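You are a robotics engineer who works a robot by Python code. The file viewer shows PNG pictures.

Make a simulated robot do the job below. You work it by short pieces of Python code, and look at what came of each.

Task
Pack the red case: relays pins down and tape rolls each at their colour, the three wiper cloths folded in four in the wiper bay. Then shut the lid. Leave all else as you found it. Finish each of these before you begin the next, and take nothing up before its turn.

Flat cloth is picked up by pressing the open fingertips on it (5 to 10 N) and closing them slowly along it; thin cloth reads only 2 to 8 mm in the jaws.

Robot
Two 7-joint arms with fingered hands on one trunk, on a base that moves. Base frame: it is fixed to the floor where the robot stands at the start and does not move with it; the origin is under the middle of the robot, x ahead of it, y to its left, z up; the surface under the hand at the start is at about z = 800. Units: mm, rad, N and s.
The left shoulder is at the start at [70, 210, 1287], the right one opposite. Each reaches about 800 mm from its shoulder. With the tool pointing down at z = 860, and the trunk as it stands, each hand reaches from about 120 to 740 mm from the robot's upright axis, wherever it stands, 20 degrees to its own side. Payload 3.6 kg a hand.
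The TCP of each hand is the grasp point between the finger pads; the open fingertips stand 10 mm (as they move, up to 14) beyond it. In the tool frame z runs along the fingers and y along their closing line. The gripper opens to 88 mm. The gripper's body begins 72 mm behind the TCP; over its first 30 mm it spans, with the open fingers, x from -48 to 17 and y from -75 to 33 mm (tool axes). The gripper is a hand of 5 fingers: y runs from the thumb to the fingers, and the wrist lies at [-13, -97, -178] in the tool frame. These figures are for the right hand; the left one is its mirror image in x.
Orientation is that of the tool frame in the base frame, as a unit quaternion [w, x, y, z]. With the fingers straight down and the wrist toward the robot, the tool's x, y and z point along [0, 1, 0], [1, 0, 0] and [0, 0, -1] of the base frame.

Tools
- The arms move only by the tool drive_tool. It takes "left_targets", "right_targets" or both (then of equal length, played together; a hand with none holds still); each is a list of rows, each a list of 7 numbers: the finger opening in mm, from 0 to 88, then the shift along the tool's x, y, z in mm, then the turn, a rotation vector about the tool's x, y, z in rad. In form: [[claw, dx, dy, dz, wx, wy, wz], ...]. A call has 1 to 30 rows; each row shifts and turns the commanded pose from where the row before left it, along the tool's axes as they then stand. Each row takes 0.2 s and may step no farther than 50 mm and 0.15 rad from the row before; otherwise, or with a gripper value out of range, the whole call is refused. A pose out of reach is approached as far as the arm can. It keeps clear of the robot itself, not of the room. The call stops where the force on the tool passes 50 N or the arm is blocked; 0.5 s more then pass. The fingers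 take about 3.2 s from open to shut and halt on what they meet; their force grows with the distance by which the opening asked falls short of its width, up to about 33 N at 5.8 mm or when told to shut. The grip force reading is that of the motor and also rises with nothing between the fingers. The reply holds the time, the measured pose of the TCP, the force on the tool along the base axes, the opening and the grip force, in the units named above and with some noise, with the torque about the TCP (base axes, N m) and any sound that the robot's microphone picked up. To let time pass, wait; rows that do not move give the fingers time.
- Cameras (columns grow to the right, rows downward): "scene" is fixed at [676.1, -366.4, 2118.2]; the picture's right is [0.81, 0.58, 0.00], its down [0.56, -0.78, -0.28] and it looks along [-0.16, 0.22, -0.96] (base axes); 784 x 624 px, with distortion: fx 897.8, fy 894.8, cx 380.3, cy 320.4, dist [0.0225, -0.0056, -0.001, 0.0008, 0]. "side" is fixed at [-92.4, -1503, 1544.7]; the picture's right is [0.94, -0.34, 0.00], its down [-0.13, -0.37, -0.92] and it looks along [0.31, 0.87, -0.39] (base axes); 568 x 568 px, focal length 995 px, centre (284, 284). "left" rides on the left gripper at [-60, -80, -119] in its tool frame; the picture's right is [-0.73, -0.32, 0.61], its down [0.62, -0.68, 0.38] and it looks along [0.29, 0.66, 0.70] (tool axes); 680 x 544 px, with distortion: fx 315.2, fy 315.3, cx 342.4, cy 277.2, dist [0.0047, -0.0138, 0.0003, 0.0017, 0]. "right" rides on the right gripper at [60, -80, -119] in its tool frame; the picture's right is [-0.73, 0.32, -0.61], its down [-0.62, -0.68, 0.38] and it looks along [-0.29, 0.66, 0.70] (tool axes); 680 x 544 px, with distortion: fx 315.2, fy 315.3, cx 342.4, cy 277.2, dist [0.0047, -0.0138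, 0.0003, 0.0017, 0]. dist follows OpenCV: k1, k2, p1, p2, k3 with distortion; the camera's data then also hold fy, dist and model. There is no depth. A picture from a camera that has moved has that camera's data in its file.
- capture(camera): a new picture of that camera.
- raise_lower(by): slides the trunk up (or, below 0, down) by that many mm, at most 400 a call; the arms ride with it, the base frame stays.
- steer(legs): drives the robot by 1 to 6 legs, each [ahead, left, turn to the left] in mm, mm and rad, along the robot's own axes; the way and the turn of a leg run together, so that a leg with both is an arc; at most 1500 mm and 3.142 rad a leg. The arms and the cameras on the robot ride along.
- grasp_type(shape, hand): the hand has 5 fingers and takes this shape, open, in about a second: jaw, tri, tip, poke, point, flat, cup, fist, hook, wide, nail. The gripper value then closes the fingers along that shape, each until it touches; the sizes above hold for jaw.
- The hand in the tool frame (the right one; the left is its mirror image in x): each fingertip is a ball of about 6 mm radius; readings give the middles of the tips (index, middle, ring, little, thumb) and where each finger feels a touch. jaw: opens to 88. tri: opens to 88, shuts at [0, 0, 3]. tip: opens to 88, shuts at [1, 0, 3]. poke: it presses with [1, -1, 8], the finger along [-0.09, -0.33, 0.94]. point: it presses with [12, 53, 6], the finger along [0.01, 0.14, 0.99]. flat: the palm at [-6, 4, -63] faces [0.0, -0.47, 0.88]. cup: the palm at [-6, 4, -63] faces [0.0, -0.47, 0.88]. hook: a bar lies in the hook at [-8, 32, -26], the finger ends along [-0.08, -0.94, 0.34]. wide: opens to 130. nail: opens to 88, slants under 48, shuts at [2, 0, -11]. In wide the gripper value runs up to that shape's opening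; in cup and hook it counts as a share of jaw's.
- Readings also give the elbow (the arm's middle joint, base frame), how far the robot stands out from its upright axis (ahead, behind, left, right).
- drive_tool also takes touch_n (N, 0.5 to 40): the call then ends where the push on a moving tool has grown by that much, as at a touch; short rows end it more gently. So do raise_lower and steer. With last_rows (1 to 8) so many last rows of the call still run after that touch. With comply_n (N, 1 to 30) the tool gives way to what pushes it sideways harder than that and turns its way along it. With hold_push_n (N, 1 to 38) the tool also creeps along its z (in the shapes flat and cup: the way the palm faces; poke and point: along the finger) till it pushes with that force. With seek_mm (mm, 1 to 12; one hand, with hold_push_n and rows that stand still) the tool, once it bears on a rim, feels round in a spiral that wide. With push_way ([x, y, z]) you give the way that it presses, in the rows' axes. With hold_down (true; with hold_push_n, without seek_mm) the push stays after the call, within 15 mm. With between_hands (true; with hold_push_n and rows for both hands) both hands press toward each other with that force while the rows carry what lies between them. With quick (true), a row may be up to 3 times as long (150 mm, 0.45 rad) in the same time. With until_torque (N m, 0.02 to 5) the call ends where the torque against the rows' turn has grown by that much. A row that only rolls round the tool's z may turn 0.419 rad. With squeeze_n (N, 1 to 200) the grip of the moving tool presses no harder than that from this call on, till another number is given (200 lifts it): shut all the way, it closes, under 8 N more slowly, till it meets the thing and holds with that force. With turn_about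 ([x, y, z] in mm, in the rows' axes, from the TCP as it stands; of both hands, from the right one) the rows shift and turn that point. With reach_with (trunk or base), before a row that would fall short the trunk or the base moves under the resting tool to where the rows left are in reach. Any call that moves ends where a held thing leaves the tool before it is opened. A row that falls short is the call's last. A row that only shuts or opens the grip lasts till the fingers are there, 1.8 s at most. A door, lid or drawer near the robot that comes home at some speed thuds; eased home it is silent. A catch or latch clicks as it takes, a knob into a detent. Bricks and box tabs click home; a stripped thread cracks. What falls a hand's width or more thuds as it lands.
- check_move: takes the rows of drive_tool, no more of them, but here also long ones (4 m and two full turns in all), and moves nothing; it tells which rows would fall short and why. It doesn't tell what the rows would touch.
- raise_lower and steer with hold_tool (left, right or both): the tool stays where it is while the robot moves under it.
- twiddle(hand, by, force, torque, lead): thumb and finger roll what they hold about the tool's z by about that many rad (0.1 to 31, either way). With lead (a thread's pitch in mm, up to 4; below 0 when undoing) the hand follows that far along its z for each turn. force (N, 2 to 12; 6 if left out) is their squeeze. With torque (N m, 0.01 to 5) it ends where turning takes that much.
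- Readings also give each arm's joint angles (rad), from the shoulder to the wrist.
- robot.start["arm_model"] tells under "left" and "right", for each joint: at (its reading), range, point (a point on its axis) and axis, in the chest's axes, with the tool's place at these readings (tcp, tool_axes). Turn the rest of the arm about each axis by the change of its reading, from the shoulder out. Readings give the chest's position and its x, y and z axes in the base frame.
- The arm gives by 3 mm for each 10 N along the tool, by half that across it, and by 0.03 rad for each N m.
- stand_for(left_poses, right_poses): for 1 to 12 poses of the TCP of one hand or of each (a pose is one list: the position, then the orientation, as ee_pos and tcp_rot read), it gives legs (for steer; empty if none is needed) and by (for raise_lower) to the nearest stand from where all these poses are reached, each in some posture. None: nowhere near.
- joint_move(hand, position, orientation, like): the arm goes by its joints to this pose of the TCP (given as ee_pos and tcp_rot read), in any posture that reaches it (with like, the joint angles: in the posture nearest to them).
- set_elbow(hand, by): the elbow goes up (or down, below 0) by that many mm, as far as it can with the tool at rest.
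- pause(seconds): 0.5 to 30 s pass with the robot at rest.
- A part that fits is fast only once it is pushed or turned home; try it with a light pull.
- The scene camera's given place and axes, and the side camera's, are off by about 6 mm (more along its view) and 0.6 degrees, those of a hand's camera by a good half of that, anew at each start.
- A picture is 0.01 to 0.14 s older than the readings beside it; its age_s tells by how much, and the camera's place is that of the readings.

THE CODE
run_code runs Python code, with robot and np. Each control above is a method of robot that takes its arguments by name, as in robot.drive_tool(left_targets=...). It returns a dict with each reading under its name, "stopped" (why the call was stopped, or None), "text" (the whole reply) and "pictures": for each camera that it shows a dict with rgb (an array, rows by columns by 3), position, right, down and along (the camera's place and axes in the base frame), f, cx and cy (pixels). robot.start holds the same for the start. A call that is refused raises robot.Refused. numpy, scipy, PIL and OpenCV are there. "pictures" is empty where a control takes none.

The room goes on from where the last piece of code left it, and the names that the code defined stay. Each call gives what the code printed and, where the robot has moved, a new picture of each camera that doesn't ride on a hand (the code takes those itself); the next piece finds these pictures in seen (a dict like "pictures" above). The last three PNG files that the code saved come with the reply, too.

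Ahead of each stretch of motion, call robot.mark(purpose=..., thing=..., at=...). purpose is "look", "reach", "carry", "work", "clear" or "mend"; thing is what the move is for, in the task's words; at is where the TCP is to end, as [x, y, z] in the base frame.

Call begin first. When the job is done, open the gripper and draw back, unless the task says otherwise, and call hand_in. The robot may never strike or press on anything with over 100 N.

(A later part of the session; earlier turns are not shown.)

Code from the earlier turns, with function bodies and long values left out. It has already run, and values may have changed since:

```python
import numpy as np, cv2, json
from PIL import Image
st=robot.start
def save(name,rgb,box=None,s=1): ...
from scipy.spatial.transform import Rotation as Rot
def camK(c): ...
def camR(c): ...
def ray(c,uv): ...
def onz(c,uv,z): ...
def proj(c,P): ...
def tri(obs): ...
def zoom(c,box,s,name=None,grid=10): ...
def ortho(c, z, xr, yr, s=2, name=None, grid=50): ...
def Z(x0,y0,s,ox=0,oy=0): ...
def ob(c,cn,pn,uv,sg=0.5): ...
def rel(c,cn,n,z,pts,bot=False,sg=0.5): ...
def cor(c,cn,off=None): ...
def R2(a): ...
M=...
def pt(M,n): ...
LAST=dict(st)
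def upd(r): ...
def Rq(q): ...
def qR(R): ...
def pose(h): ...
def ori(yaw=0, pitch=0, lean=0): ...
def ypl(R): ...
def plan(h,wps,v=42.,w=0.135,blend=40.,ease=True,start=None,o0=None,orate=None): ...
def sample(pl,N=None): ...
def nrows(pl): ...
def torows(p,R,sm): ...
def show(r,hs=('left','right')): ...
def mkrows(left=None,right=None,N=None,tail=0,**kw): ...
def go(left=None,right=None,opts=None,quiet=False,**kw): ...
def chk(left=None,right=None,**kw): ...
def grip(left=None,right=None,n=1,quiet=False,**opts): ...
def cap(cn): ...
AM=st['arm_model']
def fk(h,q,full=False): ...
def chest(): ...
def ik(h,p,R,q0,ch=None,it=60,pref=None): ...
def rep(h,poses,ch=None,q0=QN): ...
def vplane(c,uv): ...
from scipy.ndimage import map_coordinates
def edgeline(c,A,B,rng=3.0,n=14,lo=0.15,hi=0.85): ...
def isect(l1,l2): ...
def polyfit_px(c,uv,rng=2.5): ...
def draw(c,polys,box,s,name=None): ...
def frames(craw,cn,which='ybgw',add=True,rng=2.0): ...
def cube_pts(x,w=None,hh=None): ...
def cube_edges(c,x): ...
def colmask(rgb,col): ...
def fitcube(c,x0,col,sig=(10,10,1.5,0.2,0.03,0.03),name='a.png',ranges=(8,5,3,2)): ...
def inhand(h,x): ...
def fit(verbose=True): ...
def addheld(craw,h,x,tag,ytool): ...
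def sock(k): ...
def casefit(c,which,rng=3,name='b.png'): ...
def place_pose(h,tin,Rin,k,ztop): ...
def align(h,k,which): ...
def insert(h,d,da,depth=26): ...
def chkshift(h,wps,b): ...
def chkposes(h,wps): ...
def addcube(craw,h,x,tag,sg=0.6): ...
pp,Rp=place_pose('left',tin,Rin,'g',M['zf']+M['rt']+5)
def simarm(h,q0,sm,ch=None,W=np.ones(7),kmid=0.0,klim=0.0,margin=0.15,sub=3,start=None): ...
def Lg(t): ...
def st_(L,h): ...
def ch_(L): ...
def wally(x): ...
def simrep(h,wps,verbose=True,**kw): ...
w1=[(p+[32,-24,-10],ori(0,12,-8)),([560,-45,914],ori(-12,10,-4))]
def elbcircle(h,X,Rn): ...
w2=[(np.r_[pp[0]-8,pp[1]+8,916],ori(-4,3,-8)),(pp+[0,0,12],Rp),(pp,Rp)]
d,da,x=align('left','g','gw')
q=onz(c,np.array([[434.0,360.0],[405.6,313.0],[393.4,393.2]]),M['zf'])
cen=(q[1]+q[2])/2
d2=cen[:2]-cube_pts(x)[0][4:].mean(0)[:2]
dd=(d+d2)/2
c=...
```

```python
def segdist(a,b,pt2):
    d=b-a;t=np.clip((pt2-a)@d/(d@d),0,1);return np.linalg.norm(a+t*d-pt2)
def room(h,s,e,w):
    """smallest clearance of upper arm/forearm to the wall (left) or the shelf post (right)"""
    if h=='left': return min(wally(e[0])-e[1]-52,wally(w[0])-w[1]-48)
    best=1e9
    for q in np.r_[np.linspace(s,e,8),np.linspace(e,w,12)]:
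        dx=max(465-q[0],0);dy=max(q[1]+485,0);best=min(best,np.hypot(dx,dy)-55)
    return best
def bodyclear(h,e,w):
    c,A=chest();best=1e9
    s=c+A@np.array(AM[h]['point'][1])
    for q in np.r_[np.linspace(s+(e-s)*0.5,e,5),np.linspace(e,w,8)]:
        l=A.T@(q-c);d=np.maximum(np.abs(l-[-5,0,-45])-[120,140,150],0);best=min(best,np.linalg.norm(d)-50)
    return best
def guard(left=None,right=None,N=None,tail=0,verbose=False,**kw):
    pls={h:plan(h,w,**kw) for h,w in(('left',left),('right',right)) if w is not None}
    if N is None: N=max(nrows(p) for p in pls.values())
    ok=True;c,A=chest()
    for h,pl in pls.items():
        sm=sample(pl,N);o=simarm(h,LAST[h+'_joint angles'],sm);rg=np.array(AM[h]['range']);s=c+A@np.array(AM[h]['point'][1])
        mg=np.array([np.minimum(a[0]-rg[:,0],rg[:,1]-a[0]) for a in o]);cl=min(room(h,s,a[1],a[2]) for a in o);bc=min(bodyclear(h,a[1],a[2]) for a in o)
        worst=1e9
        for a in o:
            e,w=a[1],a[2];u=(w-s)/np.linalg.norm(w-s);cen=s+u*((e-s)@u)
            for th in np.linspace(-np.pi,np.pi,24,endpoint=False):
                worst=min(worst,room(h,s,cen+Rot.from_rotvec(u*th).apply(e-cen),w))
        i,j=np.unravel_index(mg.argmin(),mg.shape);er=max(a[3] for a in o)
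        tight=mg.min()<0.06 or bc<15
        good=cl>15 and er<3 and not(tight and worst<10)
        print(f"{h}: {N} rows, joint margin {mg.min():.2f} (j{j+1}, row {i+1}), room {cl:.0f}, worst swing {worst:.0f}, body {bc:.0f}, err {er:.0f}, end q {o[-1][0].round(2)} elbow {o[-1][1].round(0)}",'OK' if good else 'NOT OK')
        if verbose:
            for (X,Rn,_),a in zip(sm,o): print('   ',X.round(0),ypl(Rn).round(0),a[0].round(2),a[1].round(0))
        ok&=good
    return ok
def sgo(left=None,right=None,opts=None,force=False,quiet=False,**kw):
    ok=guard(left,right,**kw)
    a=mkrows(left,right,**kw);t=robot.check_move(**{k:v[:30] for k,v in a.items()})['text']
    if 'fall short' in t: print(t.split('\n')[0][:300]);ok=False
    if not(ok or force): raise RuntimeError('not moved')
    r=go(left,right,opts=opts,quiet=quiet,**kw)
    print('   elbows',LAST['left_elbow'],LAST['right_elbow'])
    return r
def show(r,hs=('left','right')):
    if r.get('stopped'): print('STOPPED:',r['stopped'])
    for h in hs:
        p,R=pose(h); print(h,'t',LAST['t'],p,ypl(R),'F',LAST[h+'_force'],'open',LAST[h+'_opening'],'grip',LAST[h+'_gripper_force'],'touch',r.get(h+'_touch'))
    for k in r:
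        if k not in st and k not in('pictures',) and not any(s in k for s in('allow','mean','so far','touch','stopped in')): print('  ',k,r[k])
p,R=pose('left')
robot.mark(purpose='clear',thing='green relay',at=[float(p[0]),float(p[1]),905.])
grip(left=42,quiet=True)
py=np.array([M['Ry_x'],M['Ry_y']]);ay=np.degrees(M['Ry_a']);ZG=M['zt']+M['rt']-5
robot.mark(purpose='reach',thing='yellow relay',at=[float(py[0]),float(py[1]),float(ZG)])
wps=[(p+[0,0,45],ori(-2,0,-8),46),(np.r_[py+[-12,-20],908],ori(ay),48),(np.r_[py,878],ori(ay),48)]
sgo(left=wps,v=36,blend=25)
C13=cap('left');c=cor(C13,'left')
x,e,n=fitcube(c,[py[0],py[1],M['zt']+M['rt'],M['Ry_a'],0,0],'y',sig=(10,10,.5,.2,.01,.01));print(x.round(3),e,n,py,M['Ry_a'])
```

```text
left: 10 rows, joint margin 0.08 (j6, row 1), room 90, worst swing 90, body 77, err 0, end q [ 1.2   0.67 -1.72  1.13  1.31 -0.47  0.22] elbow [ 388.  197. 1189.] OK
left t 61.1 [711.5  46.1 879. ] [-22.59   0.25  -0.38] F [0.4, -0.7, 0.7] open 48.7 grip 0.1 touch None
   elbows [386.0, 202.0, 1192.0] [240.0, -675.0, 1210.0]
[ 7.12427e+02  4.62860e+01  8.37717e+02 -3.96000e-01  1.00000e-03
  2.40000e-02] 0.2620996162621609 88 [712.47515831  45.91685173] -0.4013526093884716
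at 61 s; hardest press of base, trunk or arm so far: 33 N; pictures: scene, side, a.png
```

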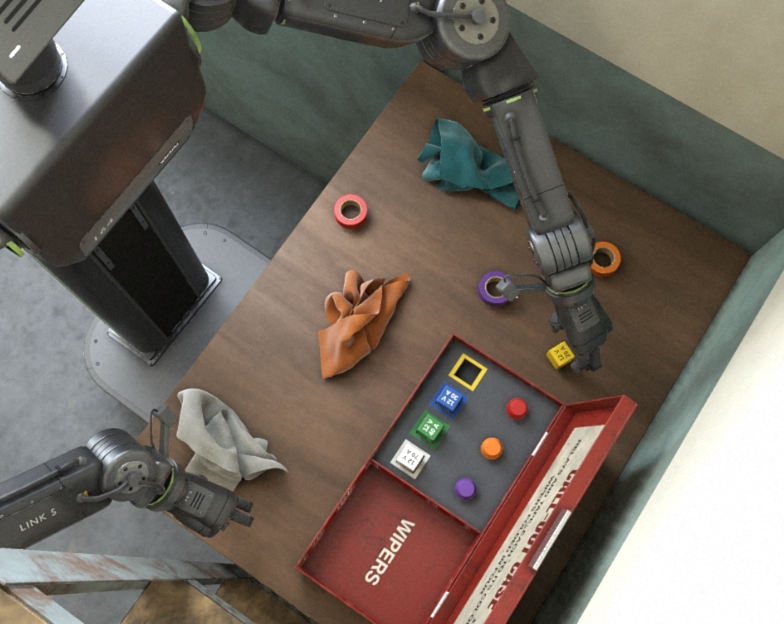

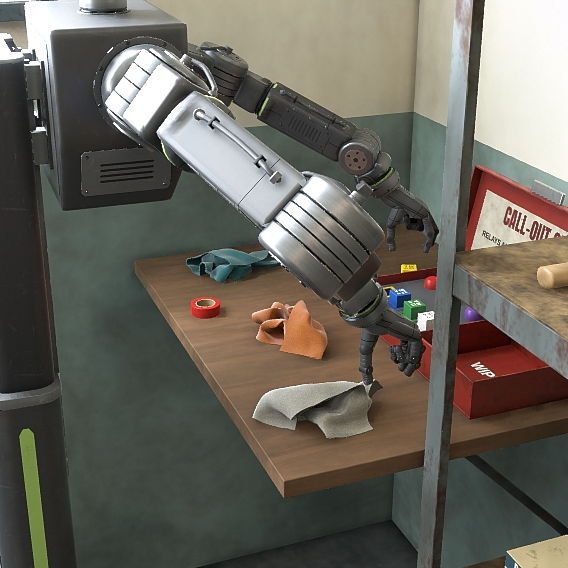

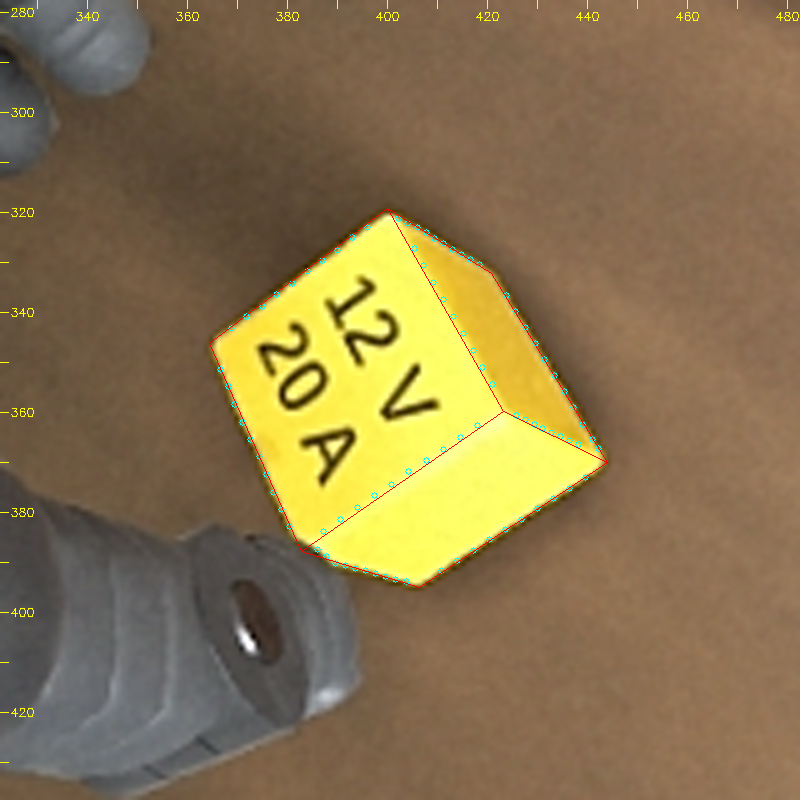

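```python
Ry=ori(np.degrees(x[3]));g=np.r_[x[:2],ZG]+Ry.apply([0,2.0,0])
sgo(left=[(g+[0,0,20],Ry,44),(g,Ry,42)],v=14)
r=grip(left=0,squeeze_n=15)
C14=cap('left');c=cor(C14,'left')
x,e,n=fitcube(c,x,'y',sig=(10,10,.5,.2,.02,.02),name=None);print(x.round(3),e,n);x[4:]=0
tin,Rin=inhand('left',x);print(tin)
pp,Rp=place_pose('left',tin,Rin,'y',M['zf']+M['rt']+5);print(pp,ypl(Rp))
p,R=pose('left')
wps=[(p+[-3,0,82],R),(np.r_[pp[:2],918],Rp),(pp,Rp)]
if LAST['left_opening']>15:
    robot.mark(purpose='carry',thing='yellow relay',at=[float(pp[0]),float(pp[1]),860.])
    sgo(left=wps,v=34,blend=25)
    d,da,x=align('left','y','yb')
```

```text
left: 5 rows, joint margin 0.84 (j3, row 1), room 102, worst swing 102, body 110, err 0, end q [ 1.11  0.57 -1.71  0.95  1.4  -0.39  0.09] elbow [ 392.  173. 1163.] OK
left t 62.6 [714.3  45.4 832.7] [-22.68  -0.1   -0.06] F [-0.1, -0.4, 0.2] open 42.3 grip 0.0 touch None
   elbows [390.0, 176.0, 1163.0] [240.0, -675.0, 1210.0]
left t 64.3 [714.3  45.5 832.4] [-22.68  -0.1   -0.06] F [0.0, -0.8, 0.4] open 21.8 grip 15.3 touch [[-7.0, 12.4, 3.1], [7.0, 13.1, 3.0], None, None, [0.0, -14.7, 2.6]]
[ 7.12504e+02  4.63650e+01  8.37896e+02 -4.09000e-01  9.00000e-03
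  2.00000e-02] 0.26392365354536906 68
[ 0.1115348  -2.00032123 -5.49217285]
[616.41031635 -59.23622048 881.58332976] [ 2.37 -0.1  -0.06]
left: 9 rows, joint margin 0.27 (j6, row 7), room 79, worst swing 79, body 114, err 0, end q [ 1.07  0.63 -1.65  1.68  0.44 -1.1   1.45] elbow [ 381.  187. 1159.] OK
left t 66.6 [615.3 -58.4 882.4] [ 2.11 -0.16 -0.  ] F [-0.4, -0.1, -0.2] open 21.6 grip 15.1 touch [[-7.2, 12.5, 3.3], [6.8, 13.3, 3.3], None, None, [-0.5, -15.2, 1.9]]
   elbows [380.0, 190.0, 1162.0] [240.0, -675.0, 1210.0]
case [ 6.14051e+02 -5.94260e+01  2.70000e-02] n 58 med 0.4
cube [ 6.12885e+02 -5.87360e+01  8.88121e+02  3.00000e-02  6.00000e-03
  1.00000e-03] 0.19940929568471574 67 inhand [-0.2 -2.4 -5.7] offset [ 1.21 -0.84] dyaw -0.003
at 67 s; hardest press of base, trunk or arm so far: 33 N; pictures: scene, side, a.png, b.png
```

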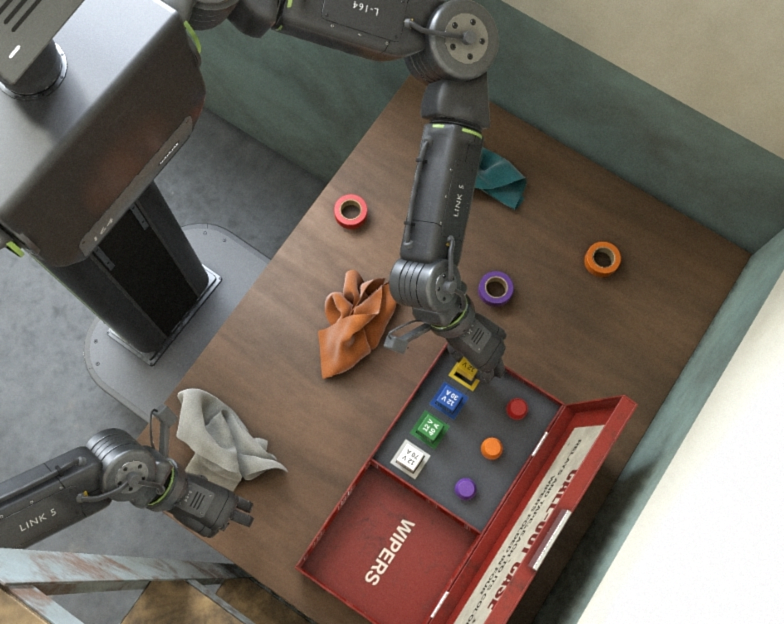

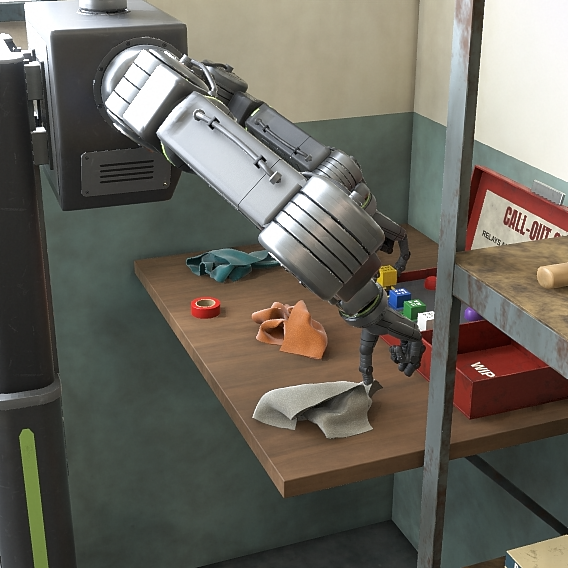

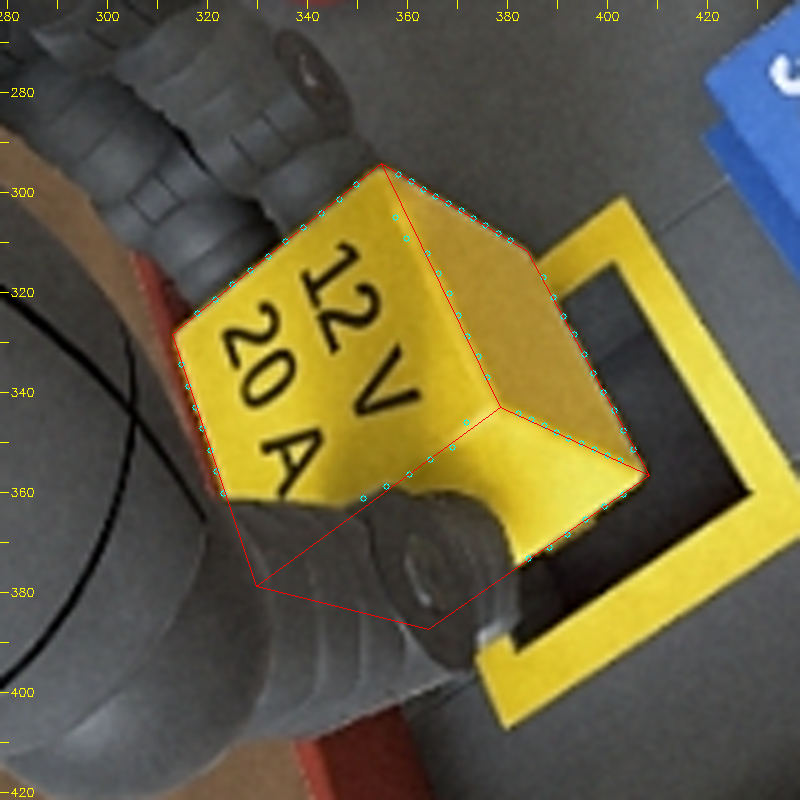

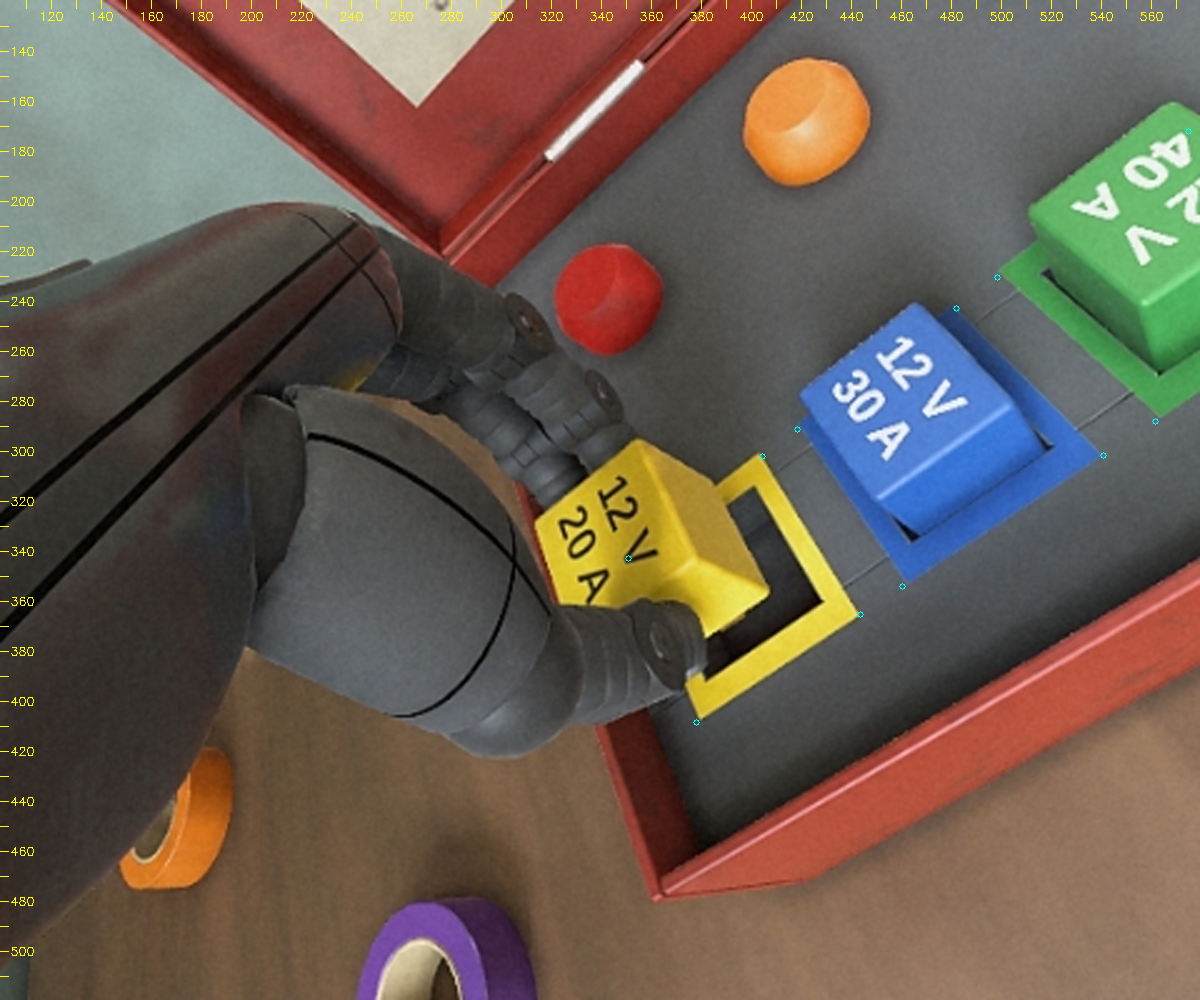

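```python
C15=cap('left')
r=insert('left',d+[0.3,-0.1],0,26)
C16=cap('left');zoom(C16,(270,250,470,450),4,'a.png')
c=cor(C15,'left')
ortho(c,M['zpeg'],(660,760),(-170,-20),8,'b.png',10)
ortho(c,M['zf'],(660,760),(-170,-20),8,'c.png',10)
print([pt(M,'Peg'+k).round(1) for k in 'rop'])
```

```text
STOPPED: stopped in row 8 (left hand): the force on the tool changed by as much as was asked; the commanded pose now lies on the row's line, as far along as the tool got
left t 69.0 [617.7 -60.2 859.9] [ 1.94 -0.24  0.08] F [-1.4, -0.8, 1.3] open 21.6 grip 14.9 touch [[-6.6, 13.2, 3.0], [6.7, 12.4, 2.4], None, None, [0.7, -15.4, 2.2]]
[array([702.6, -65. , 859.8]), array([ 705.7, -133.8,  859.8]), array([ 707.4, -202.4,  859.8])]
at 69 s; hardest press of base, trunk or arm so far: 33 N; pictures: scene, side, a.png, b.png, c.png
```

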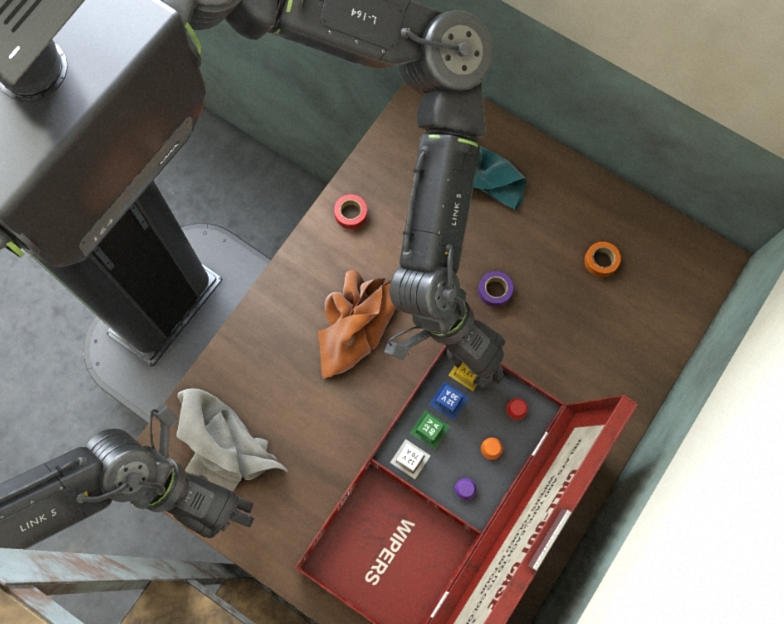

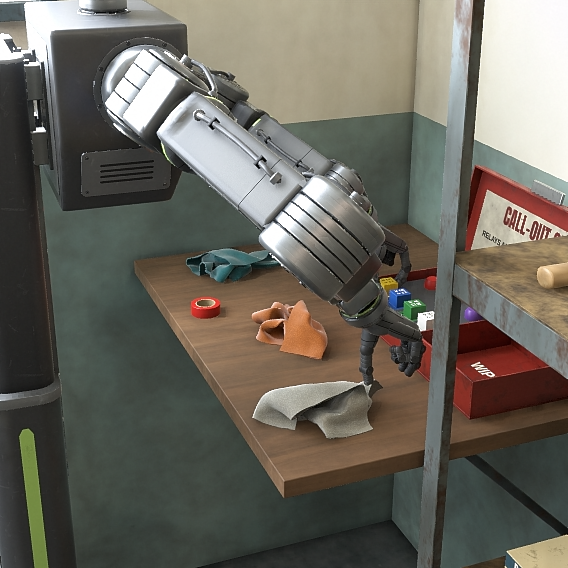

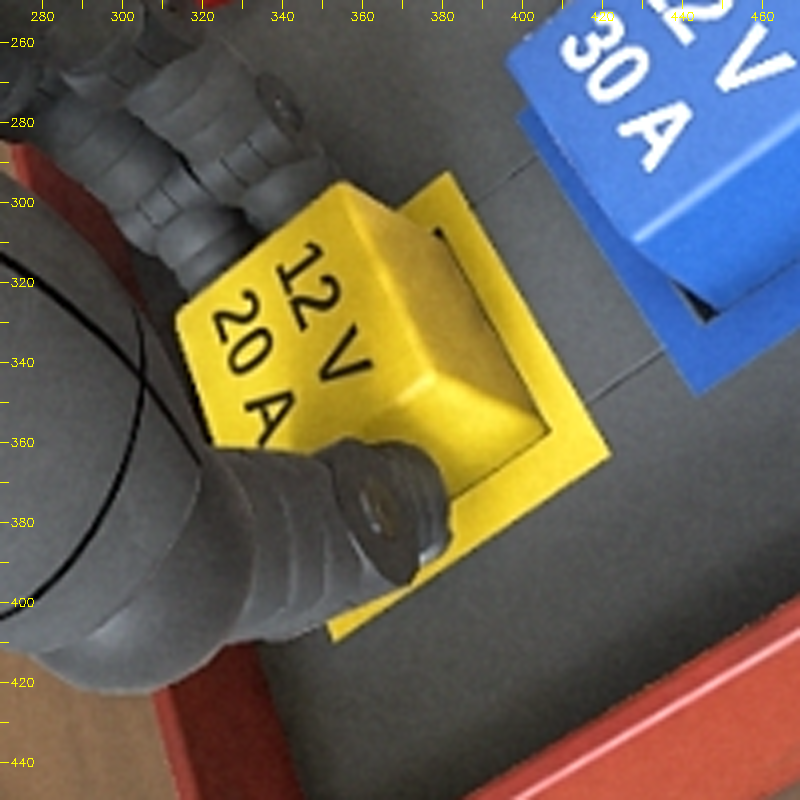

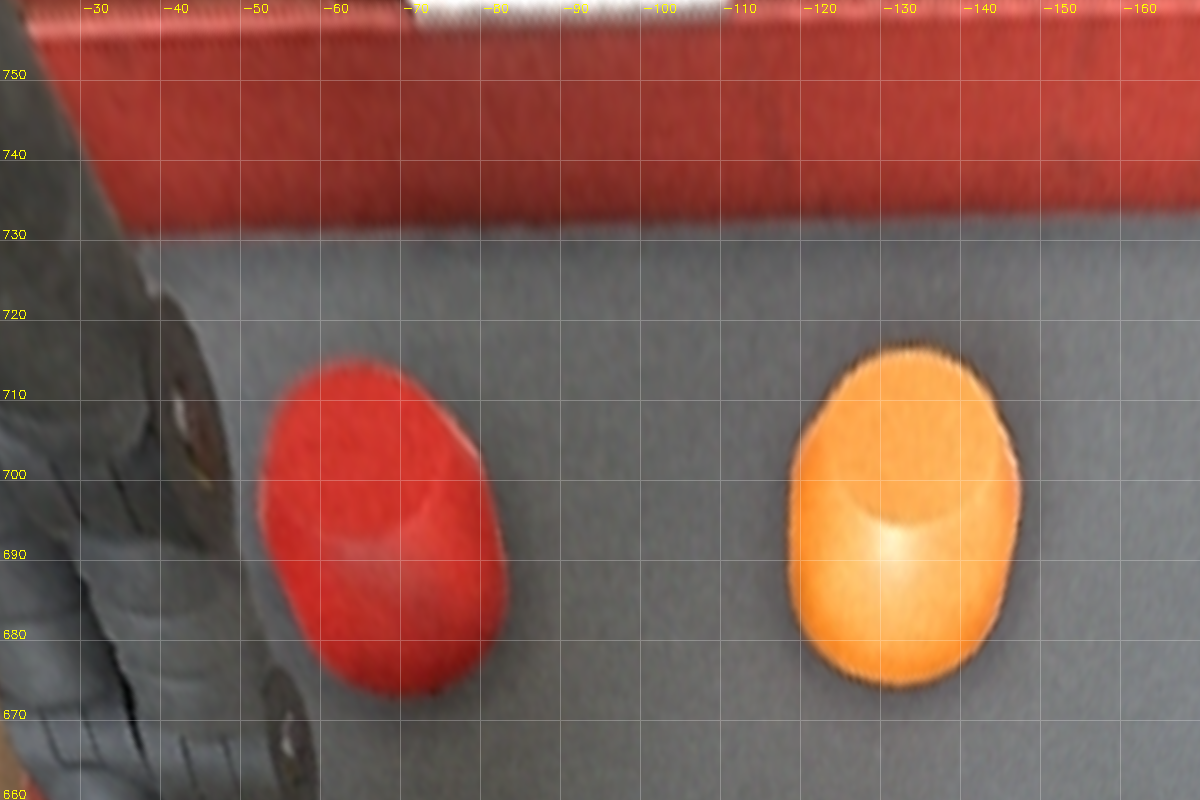

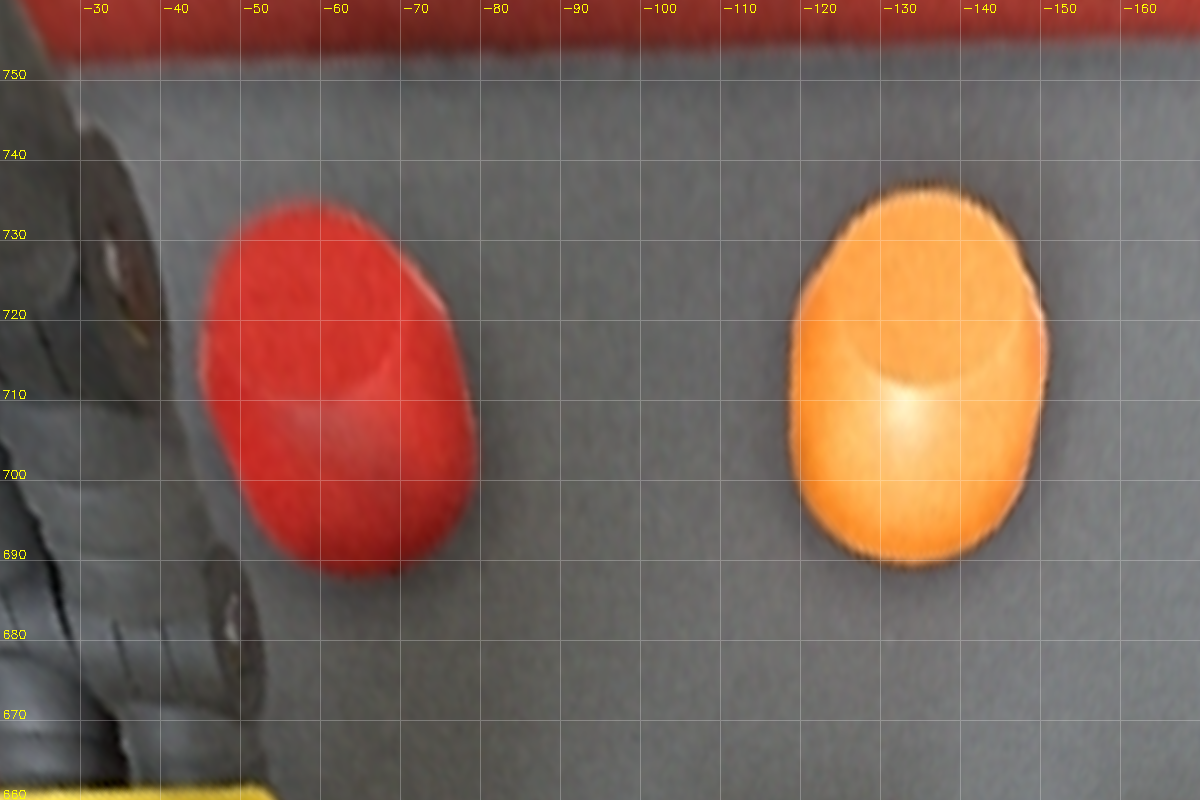

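```python
PEG=dict(r=np.array([703.4,-64.6]),o=np.array([705.5,-133.6]),p=np.array([707.4,-202.5]))
def ringfit(c,cen,z,name='a.png',r0=16.8):
    """centre of the pale card core ring on plane z"""
    s=8;h=36;cen=np.array(cen,float)
    im=ortho(c,z,(cen[0]-h,cen[0]+h),(cen[1]-h,cen[1]+h),s,None,0)
    g=im.astype(float).min(2)
    th=np.linspace(0,2*np.pi,72,endpoint=False)
    def samp(dx,dy,r): return map_coordinates(g,[(h-dx-r*np.cos(th))*s,(h-dy-r*np.sin(th))*s],order=1,mode='nearest')
    def score(dx,dy,r): return np.minimum(samp(dx,dy,r)-samp(dx,dy,r+2.2),70).mean()+0.5*np.minimum(samp(dx,dy,r)-samp(dx,dy,r-1.8),40).mean()
    best=max(((score(dx,dy,r0),dx,dy) for dx in np.arange(-7,7.1,.5) for dy in np.arange(-7,7.1,.5)))
    b=max(((score(dx,dy,r),dx,dy,r) for dx in best[1]+np.arange(-.8,.81,.2) for dy in best[2]+np.arange(-.8,.81,.2) for r in r0+np.arange(-.6,.61,.2)))
    im=im.copy();cc=(int((h-b[2])*s),int((h-b[1])*s))
    cv2.circle(im,cc,int(b[3]*s),(0,255,255),1);cv2.circle(im,cc,int(25.8*s),(0,255,255),1)
    if name: Image.fromarray(im).save(name)
    print('ring',(cen+b[1:3]).round(1),'r',round(b[3],1),'score',round(b[0],1))
    return cen+b[1:3]
p,R=pose('left')
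robot.mark(purpose='clear',thing='yellow relay',at=[float(p[0]),float(p[1]),900.])
grip(left=42,quiet=True)
to=pt(M,'To');ZT=M['zt']+14
robot.mark(purpose='reach',thing='orange tape roll',at=[float(to[0]),float(to[1]),float(ZT)])
Rt=ori(-5)
wps=[(p+[0,0,42],R,46),(np.r_[to[:2]+[-8,-35],895],Rt,68),(np.r_[to[:2],855],Rt,68)]
sgo(left=wps,v=36,blend=25)
c=cor(cap('left'),'left');cen=ringfit(c,to[:2],to[2]);print(to)
```

```text
left: 11 rows, joint margin 0.33 (j6, row 1), room 29, worst swing 29, body 113, err 0, end q [ 1.15  0.89 -1.77  1.04  1.47 -0.34  0.19] elbow [ 343.  250. 1194.] OK
left t 74.9 [681.2 219.1 854.2] [-4.7   0.01  0.16] F [-0.6, -0.9, 0.3] open 68.6 grip 0.0 touch None
   elbows [339.0, 254.1, 1194.0] [240.0, -675.0, 1210.0]
ring [681.7 218.9] r 16.4 score 85.5
[682.5366351  218.70258019 819.1308558 ]
at 75 s; hardest press of base, trunk or arm so far: 33 N; pictures: scene, side, a.png
```

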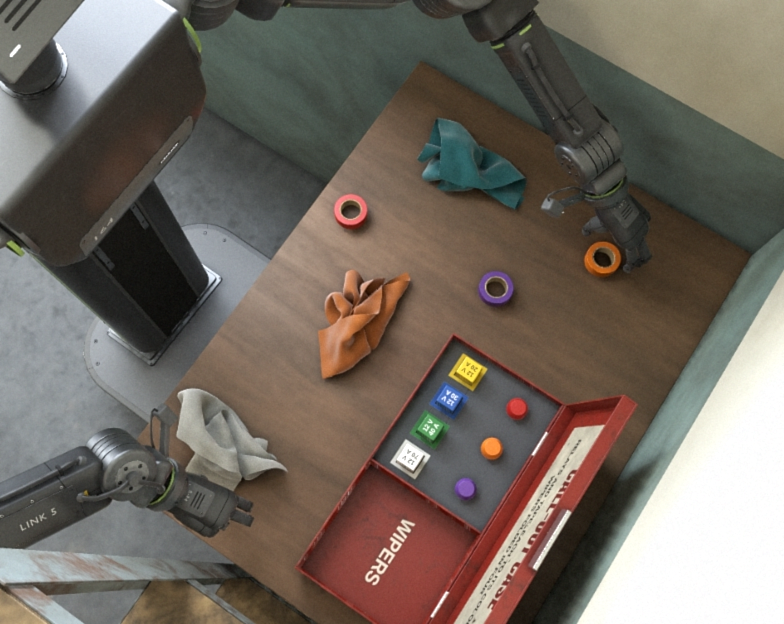

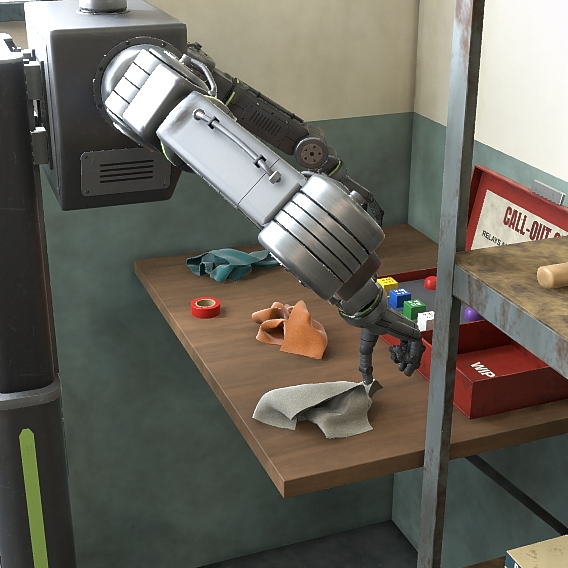

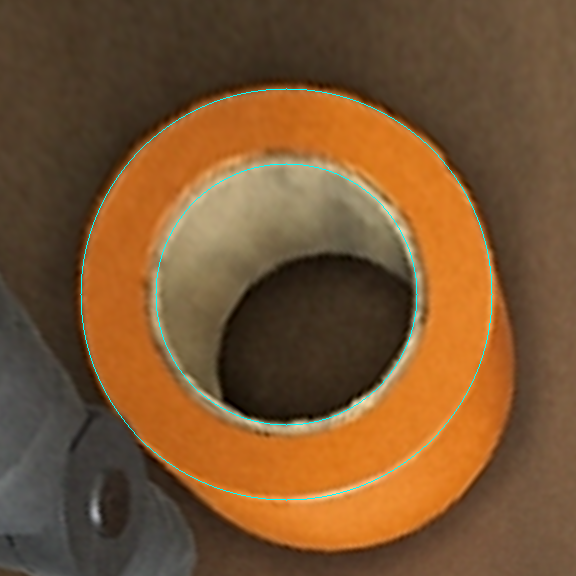

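```python
g=np.r_[cen+[0.3,0],ZT]+Rt.apply([0,2.0,0])
sgo(left=[(g+[0,0,18],Rt,66),(g,Rt,64)],v=14)
r=grip(left=0,squeeze_n=12);print(LAST['left_fingertips'])
c=cor(cap('left'),'left');cen=ringfit(c,cen,to[2]);p,R=pose('left')
tin=R.inv().apply(np.r_[cen,to[2]]-p);print(tin)
Rp=Rot.from_euler('z',-27,degrees=True)*R
def pegpose(k,ztop): return np.r_[PEG[k],ztop]-Rp.apply(tin)
pp=pegpose('o',M['zpeg']+19+5)
wps=[(p+[0,-8,55],R),([690,40,912],ori(-25)),(np.r_[pp[:2]+[-4,10],908],Rp),(pp,Rp)]
guard(left=wps,v=36,blend=25,verbose=True)
```

```text
left: 5 rows, joint margin 0.81 (j4, row 5), room 47, worst swing 47, body 127, err 0, end q [ 1.03  0.78 -1.68  0.84  1.64 -0.3  -0.05] elbow [ 350.  227. 1161.] OK
left t 76.4 [683.8 219.1 814.4] [-5.19 -0.15  0.17] F [0.5, 0.1, -0.1] open 65.5 grip 0.1 touch None
   elbows [348.0, 230.0, 1162.0] [240.0, -675.0, 1210.0]
left t 78.3 [683.8 219.1 814.3] [-5.19 -0.15  0.17] F [0.5, 0.1, 0.0] open 42.8 grip 11.9 touch [[-6.8, 22.7, 3.1], [5.5, 22.2, 3.0], None, None, [0.3, -27.7, 3.2]]
[[-6.5, 24.4, 3.1], [6.7, 25.1, 2.6], [20.8, -7.1, -50.7], [30.1, -7.3, -56.3], [0.2, -31.8, 2.6]]
ring [678.9 218.4] r 16.4 score 71.1
[-1.14877984 -4.79334653 -4.81456273]
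left: 14 rows, joint margin 0.71 (j2, row 14), room 42, worst swing 42, body 89, err 0, end q [ 1.22  0.31 -1.76  1.04  1.15 -0.54  0.43] elbow [ 430.   96. 1180.] OK
    [684. 216. 832.] [-5. -0.  0.] [ 1.08  0.83 -1.71  0.94  1.55 -0.32  0.07] [ 347.  238. 1176.]
    [684. 207. 864.] [-5. -0.  0.] [ 1.17  0.9  -1.77  1.09  1.37 -0.37  0.29] [ 343.  253. 1198.]
    [685. 177. 878.] [-9. -0.  0.] [ 1.2   0.9  -1.77  1.18  1.31 -0.4   0.33] [ 345.  254. 1206.]
    [686. 145. 886.] [-13.  -0.   0.] [ 1.23  0.88 -1.77  1.24  1.26 -0.43  0.36] [ 351.  250. 1209.]
    [687. 112. 894.] [-17.  -0.   0.] [ 1.25  0.86 -1.78  1.29  1.23 -0.46  0.38] [ 358.  244. 1211.]
    [689.  80. 902.] [-20.  -0.   0.] [ 1.27  0.82 -1.78  1.33  1.21 -0.49  0.38] [ 366.  236. 1213.]
    [690.  47. 909.] [-24.  -0.   0.] [ 1.28  0.78 -1.78  1.35  1.21 -0.51  0.36] [ 376.  226. 1214.]
    [693.  14. 911.] [-26.  -0.   0.] [ 1.29  0.72 -1.77  1.35  1.17 -0.53  0.41] [ 387.  211. 1212.]
    [696. -19. 911.] [-28.  -0.   0.] [ 1.29  0.64 -1.77  1.33  1.14 -0.55  0.45] [ 399.  192. 1208.]
    [699. -53. 910.] [-29.  -0.   0.] [ 1.28  0.57 -1.76  1.29  1.12 -0.57  0.47] [ 410.  172. 1204.]
    [702. -86. 909.] [-30.  -0.   0.] [ 1.28  0.48 -1.76  1.24  1.12 -0.58  0.48] [ 420.  149. 1201.]
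    [ 706. -119.  907.] [-32.  -0.   0.] [ 1.28  0.4  -1.76  1.18  1.13 -0.59  0.47] [ 429.  123. 1196.]
    [ 709. -132.  888.] [-32.  -0.   0.] [ 1.24  0.33 -1.76  1.09  1.14 -0.56  0.45] [ 431.  104. 1185.]
    [ 710. -135.  879.] [-32.  -0.   0.] [ 1.22  0.31 -1.76  1.04  1.15 -0.54  0.43] [ 430.   96. 1180.]
at 78 s; hardest press of base, trunk or arm so far: 33 N; pictures: scene, side, a.png
```

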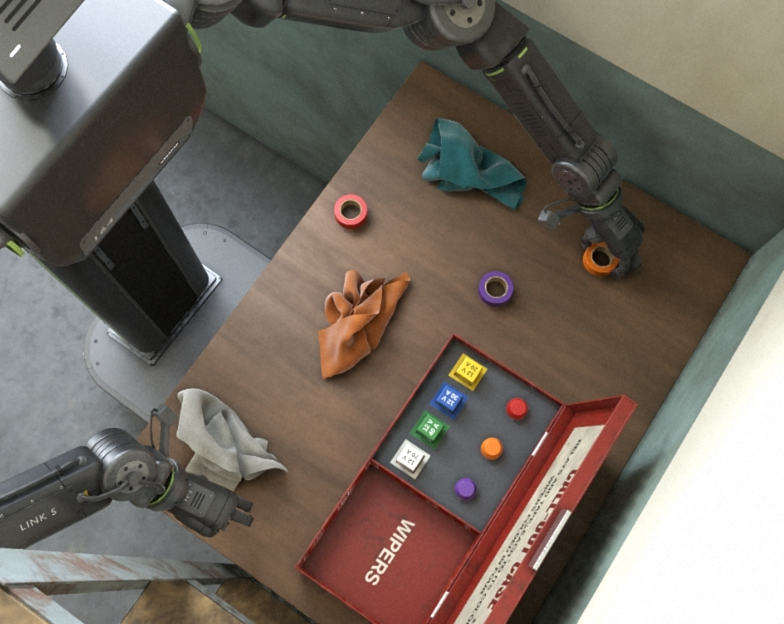

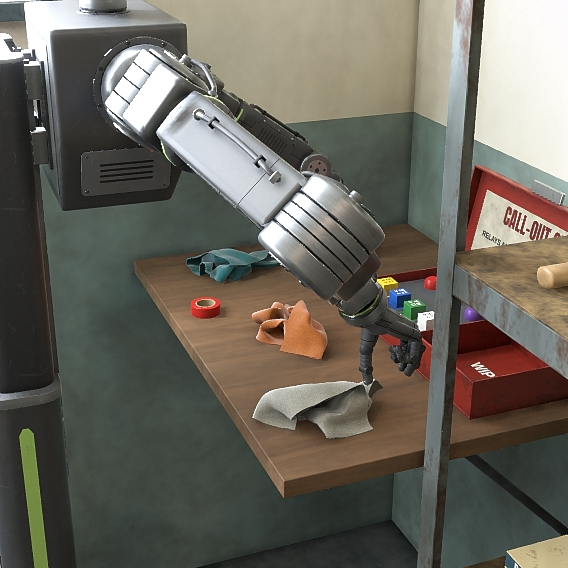

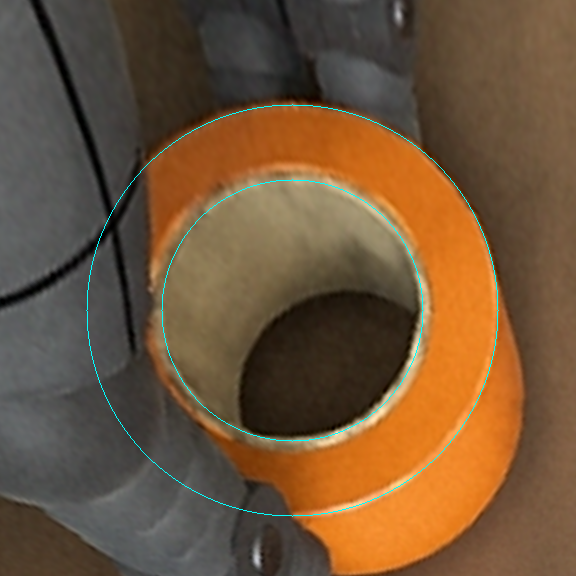

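```python
tin=tin+[0.4,0.6,0];pp=pegpose('o',M['zpeg']+19+5)
wps=[(p+[0,-8,55],R),([690,40,912],ori(-25)),(np.r_[pp[:2]+[-4,10],908],Rp),(pp,Rp)]
robot.mark(purpose='carry',thing='orange tape roll',at=[float(pp[0]),float(pp[1]),859.])
sgo(left=wps,v=36,blend=25)
c=cor(cap('left'),'left');p,R=pose('left');tc=p+R.apply(tin)
cen=ringfit(c,tc[:2],tc[2],r0=17.2);print(tc,PEG['o'])
ortho(c,M['zpeg'],(660,760),(-240,-90),6,'b.png',10);zoom(c,(200,180,520,460),3,'c.png');
```

```text
left: 14 rows, joint margin 0.71 (j2, row 14), room 42, worst swing 42, body 89, err 0, end q [ 1.22  0.31 -1.77  1.05  1.14 -0.54  0.43] elbow [ 430.   97. 1180.] OK
left t 82.3 [ 710.7 -135.1  877.6] [-31.85  -0.    -0.  ] F [-0.7, 0.0, 0.5] open 42.3 grip 11.4 touch [[-6.6, 22.6, 2.7], [4.9, 20.4, 3.6], None, None, [-0.2, -28.3, 3.5]]
   elbows [432.0, 98.0, 1185.0] [240.0, -675.0, 1210.0]
ring [ 705.5 -133.2] r 16.6 score 69.3
[ 706.74280348 -133.52347786  882.41456273] [ 705.5 -133.6]
at 82 s; hardest press of base, trunk or arm so far: 33 N; pictures: scene, side, a.png, b.png, c.png
```

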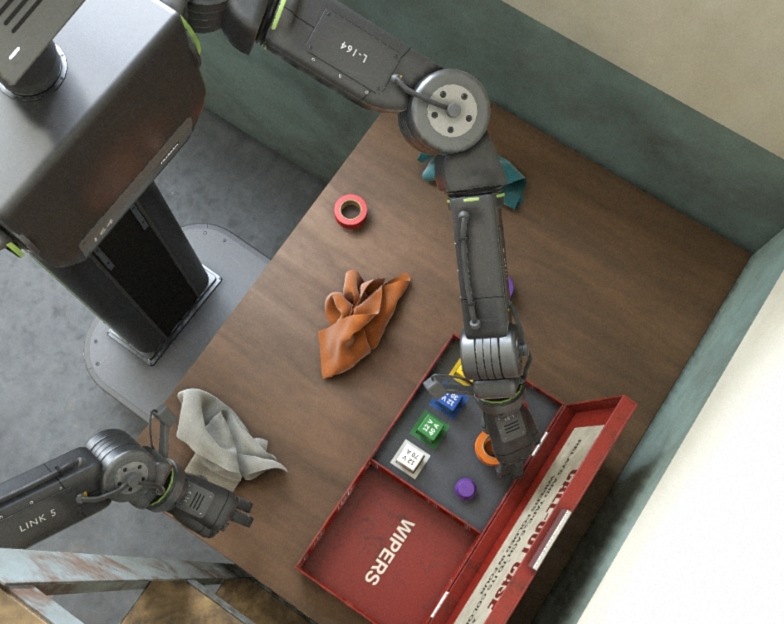

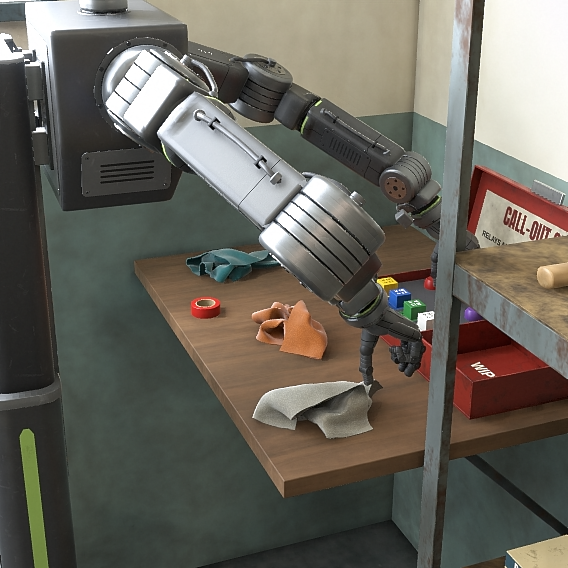

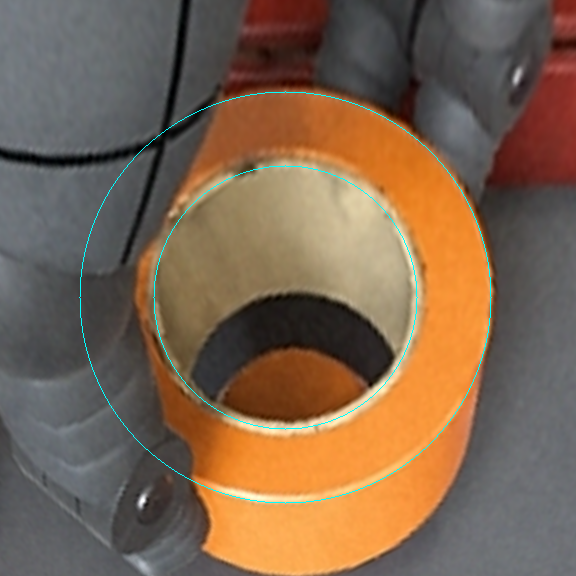

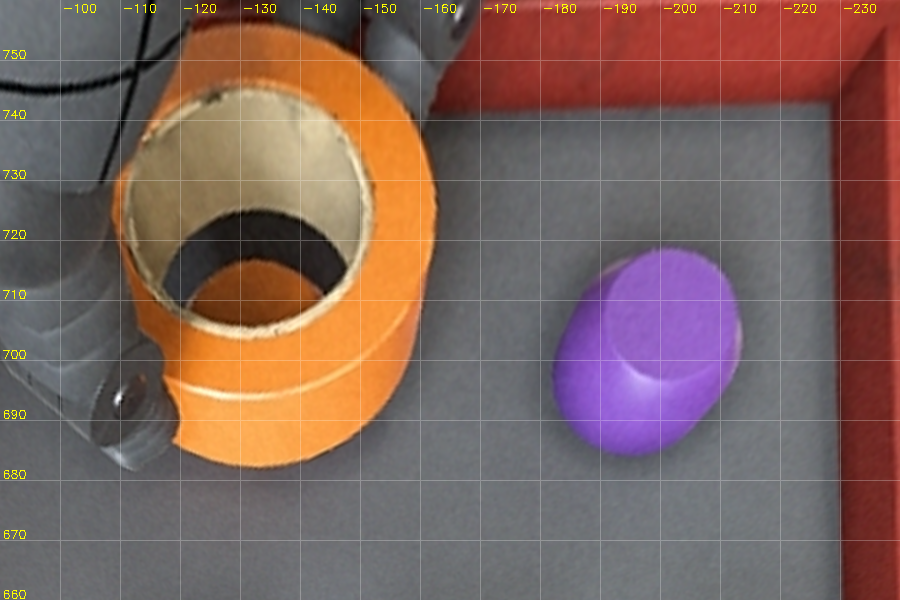

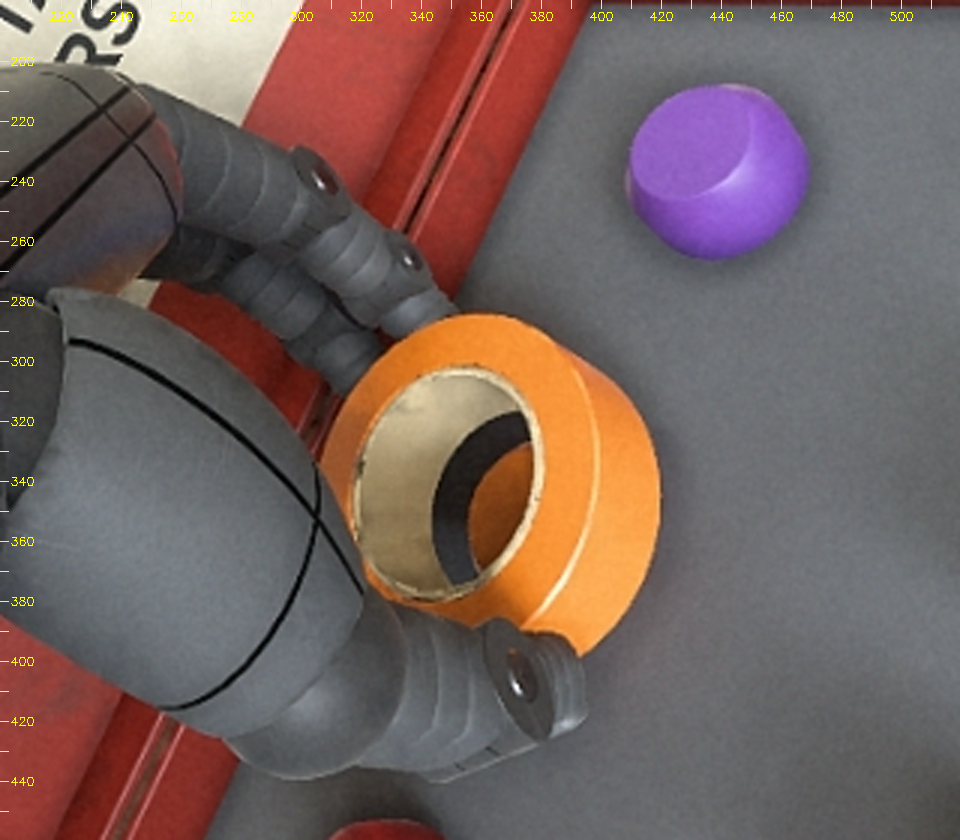

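```python
PEG['p']=np.array([707.6,-202.0])
r=insert('left',np.array([0.,0.2]),0,23)
c=cor(cap('left'),'left');zoom(c,(200,180,520,460),3,'c.png');
```

```text
STOPPED: stopped in row 7 (left hand): the force on the tool changed by as much as was asked; the commanded pose now lies on the row's line, as far along as the tool got
left t 84.6 [ 711.2 -134.9  858.1] [-31.85  -0.    -0.  ] F [0.1, 0.5, 2.2] open 43.4 grip 12.1 touch [[-7.2, 22.0, 2.8], [4.7, 20.6, 3.6], None, None, [0.0, -28.4, 2.9]]
at 85 s; hardest press of base, trunk or arm so far: 33 N; pictures: scene, side, c.png
```

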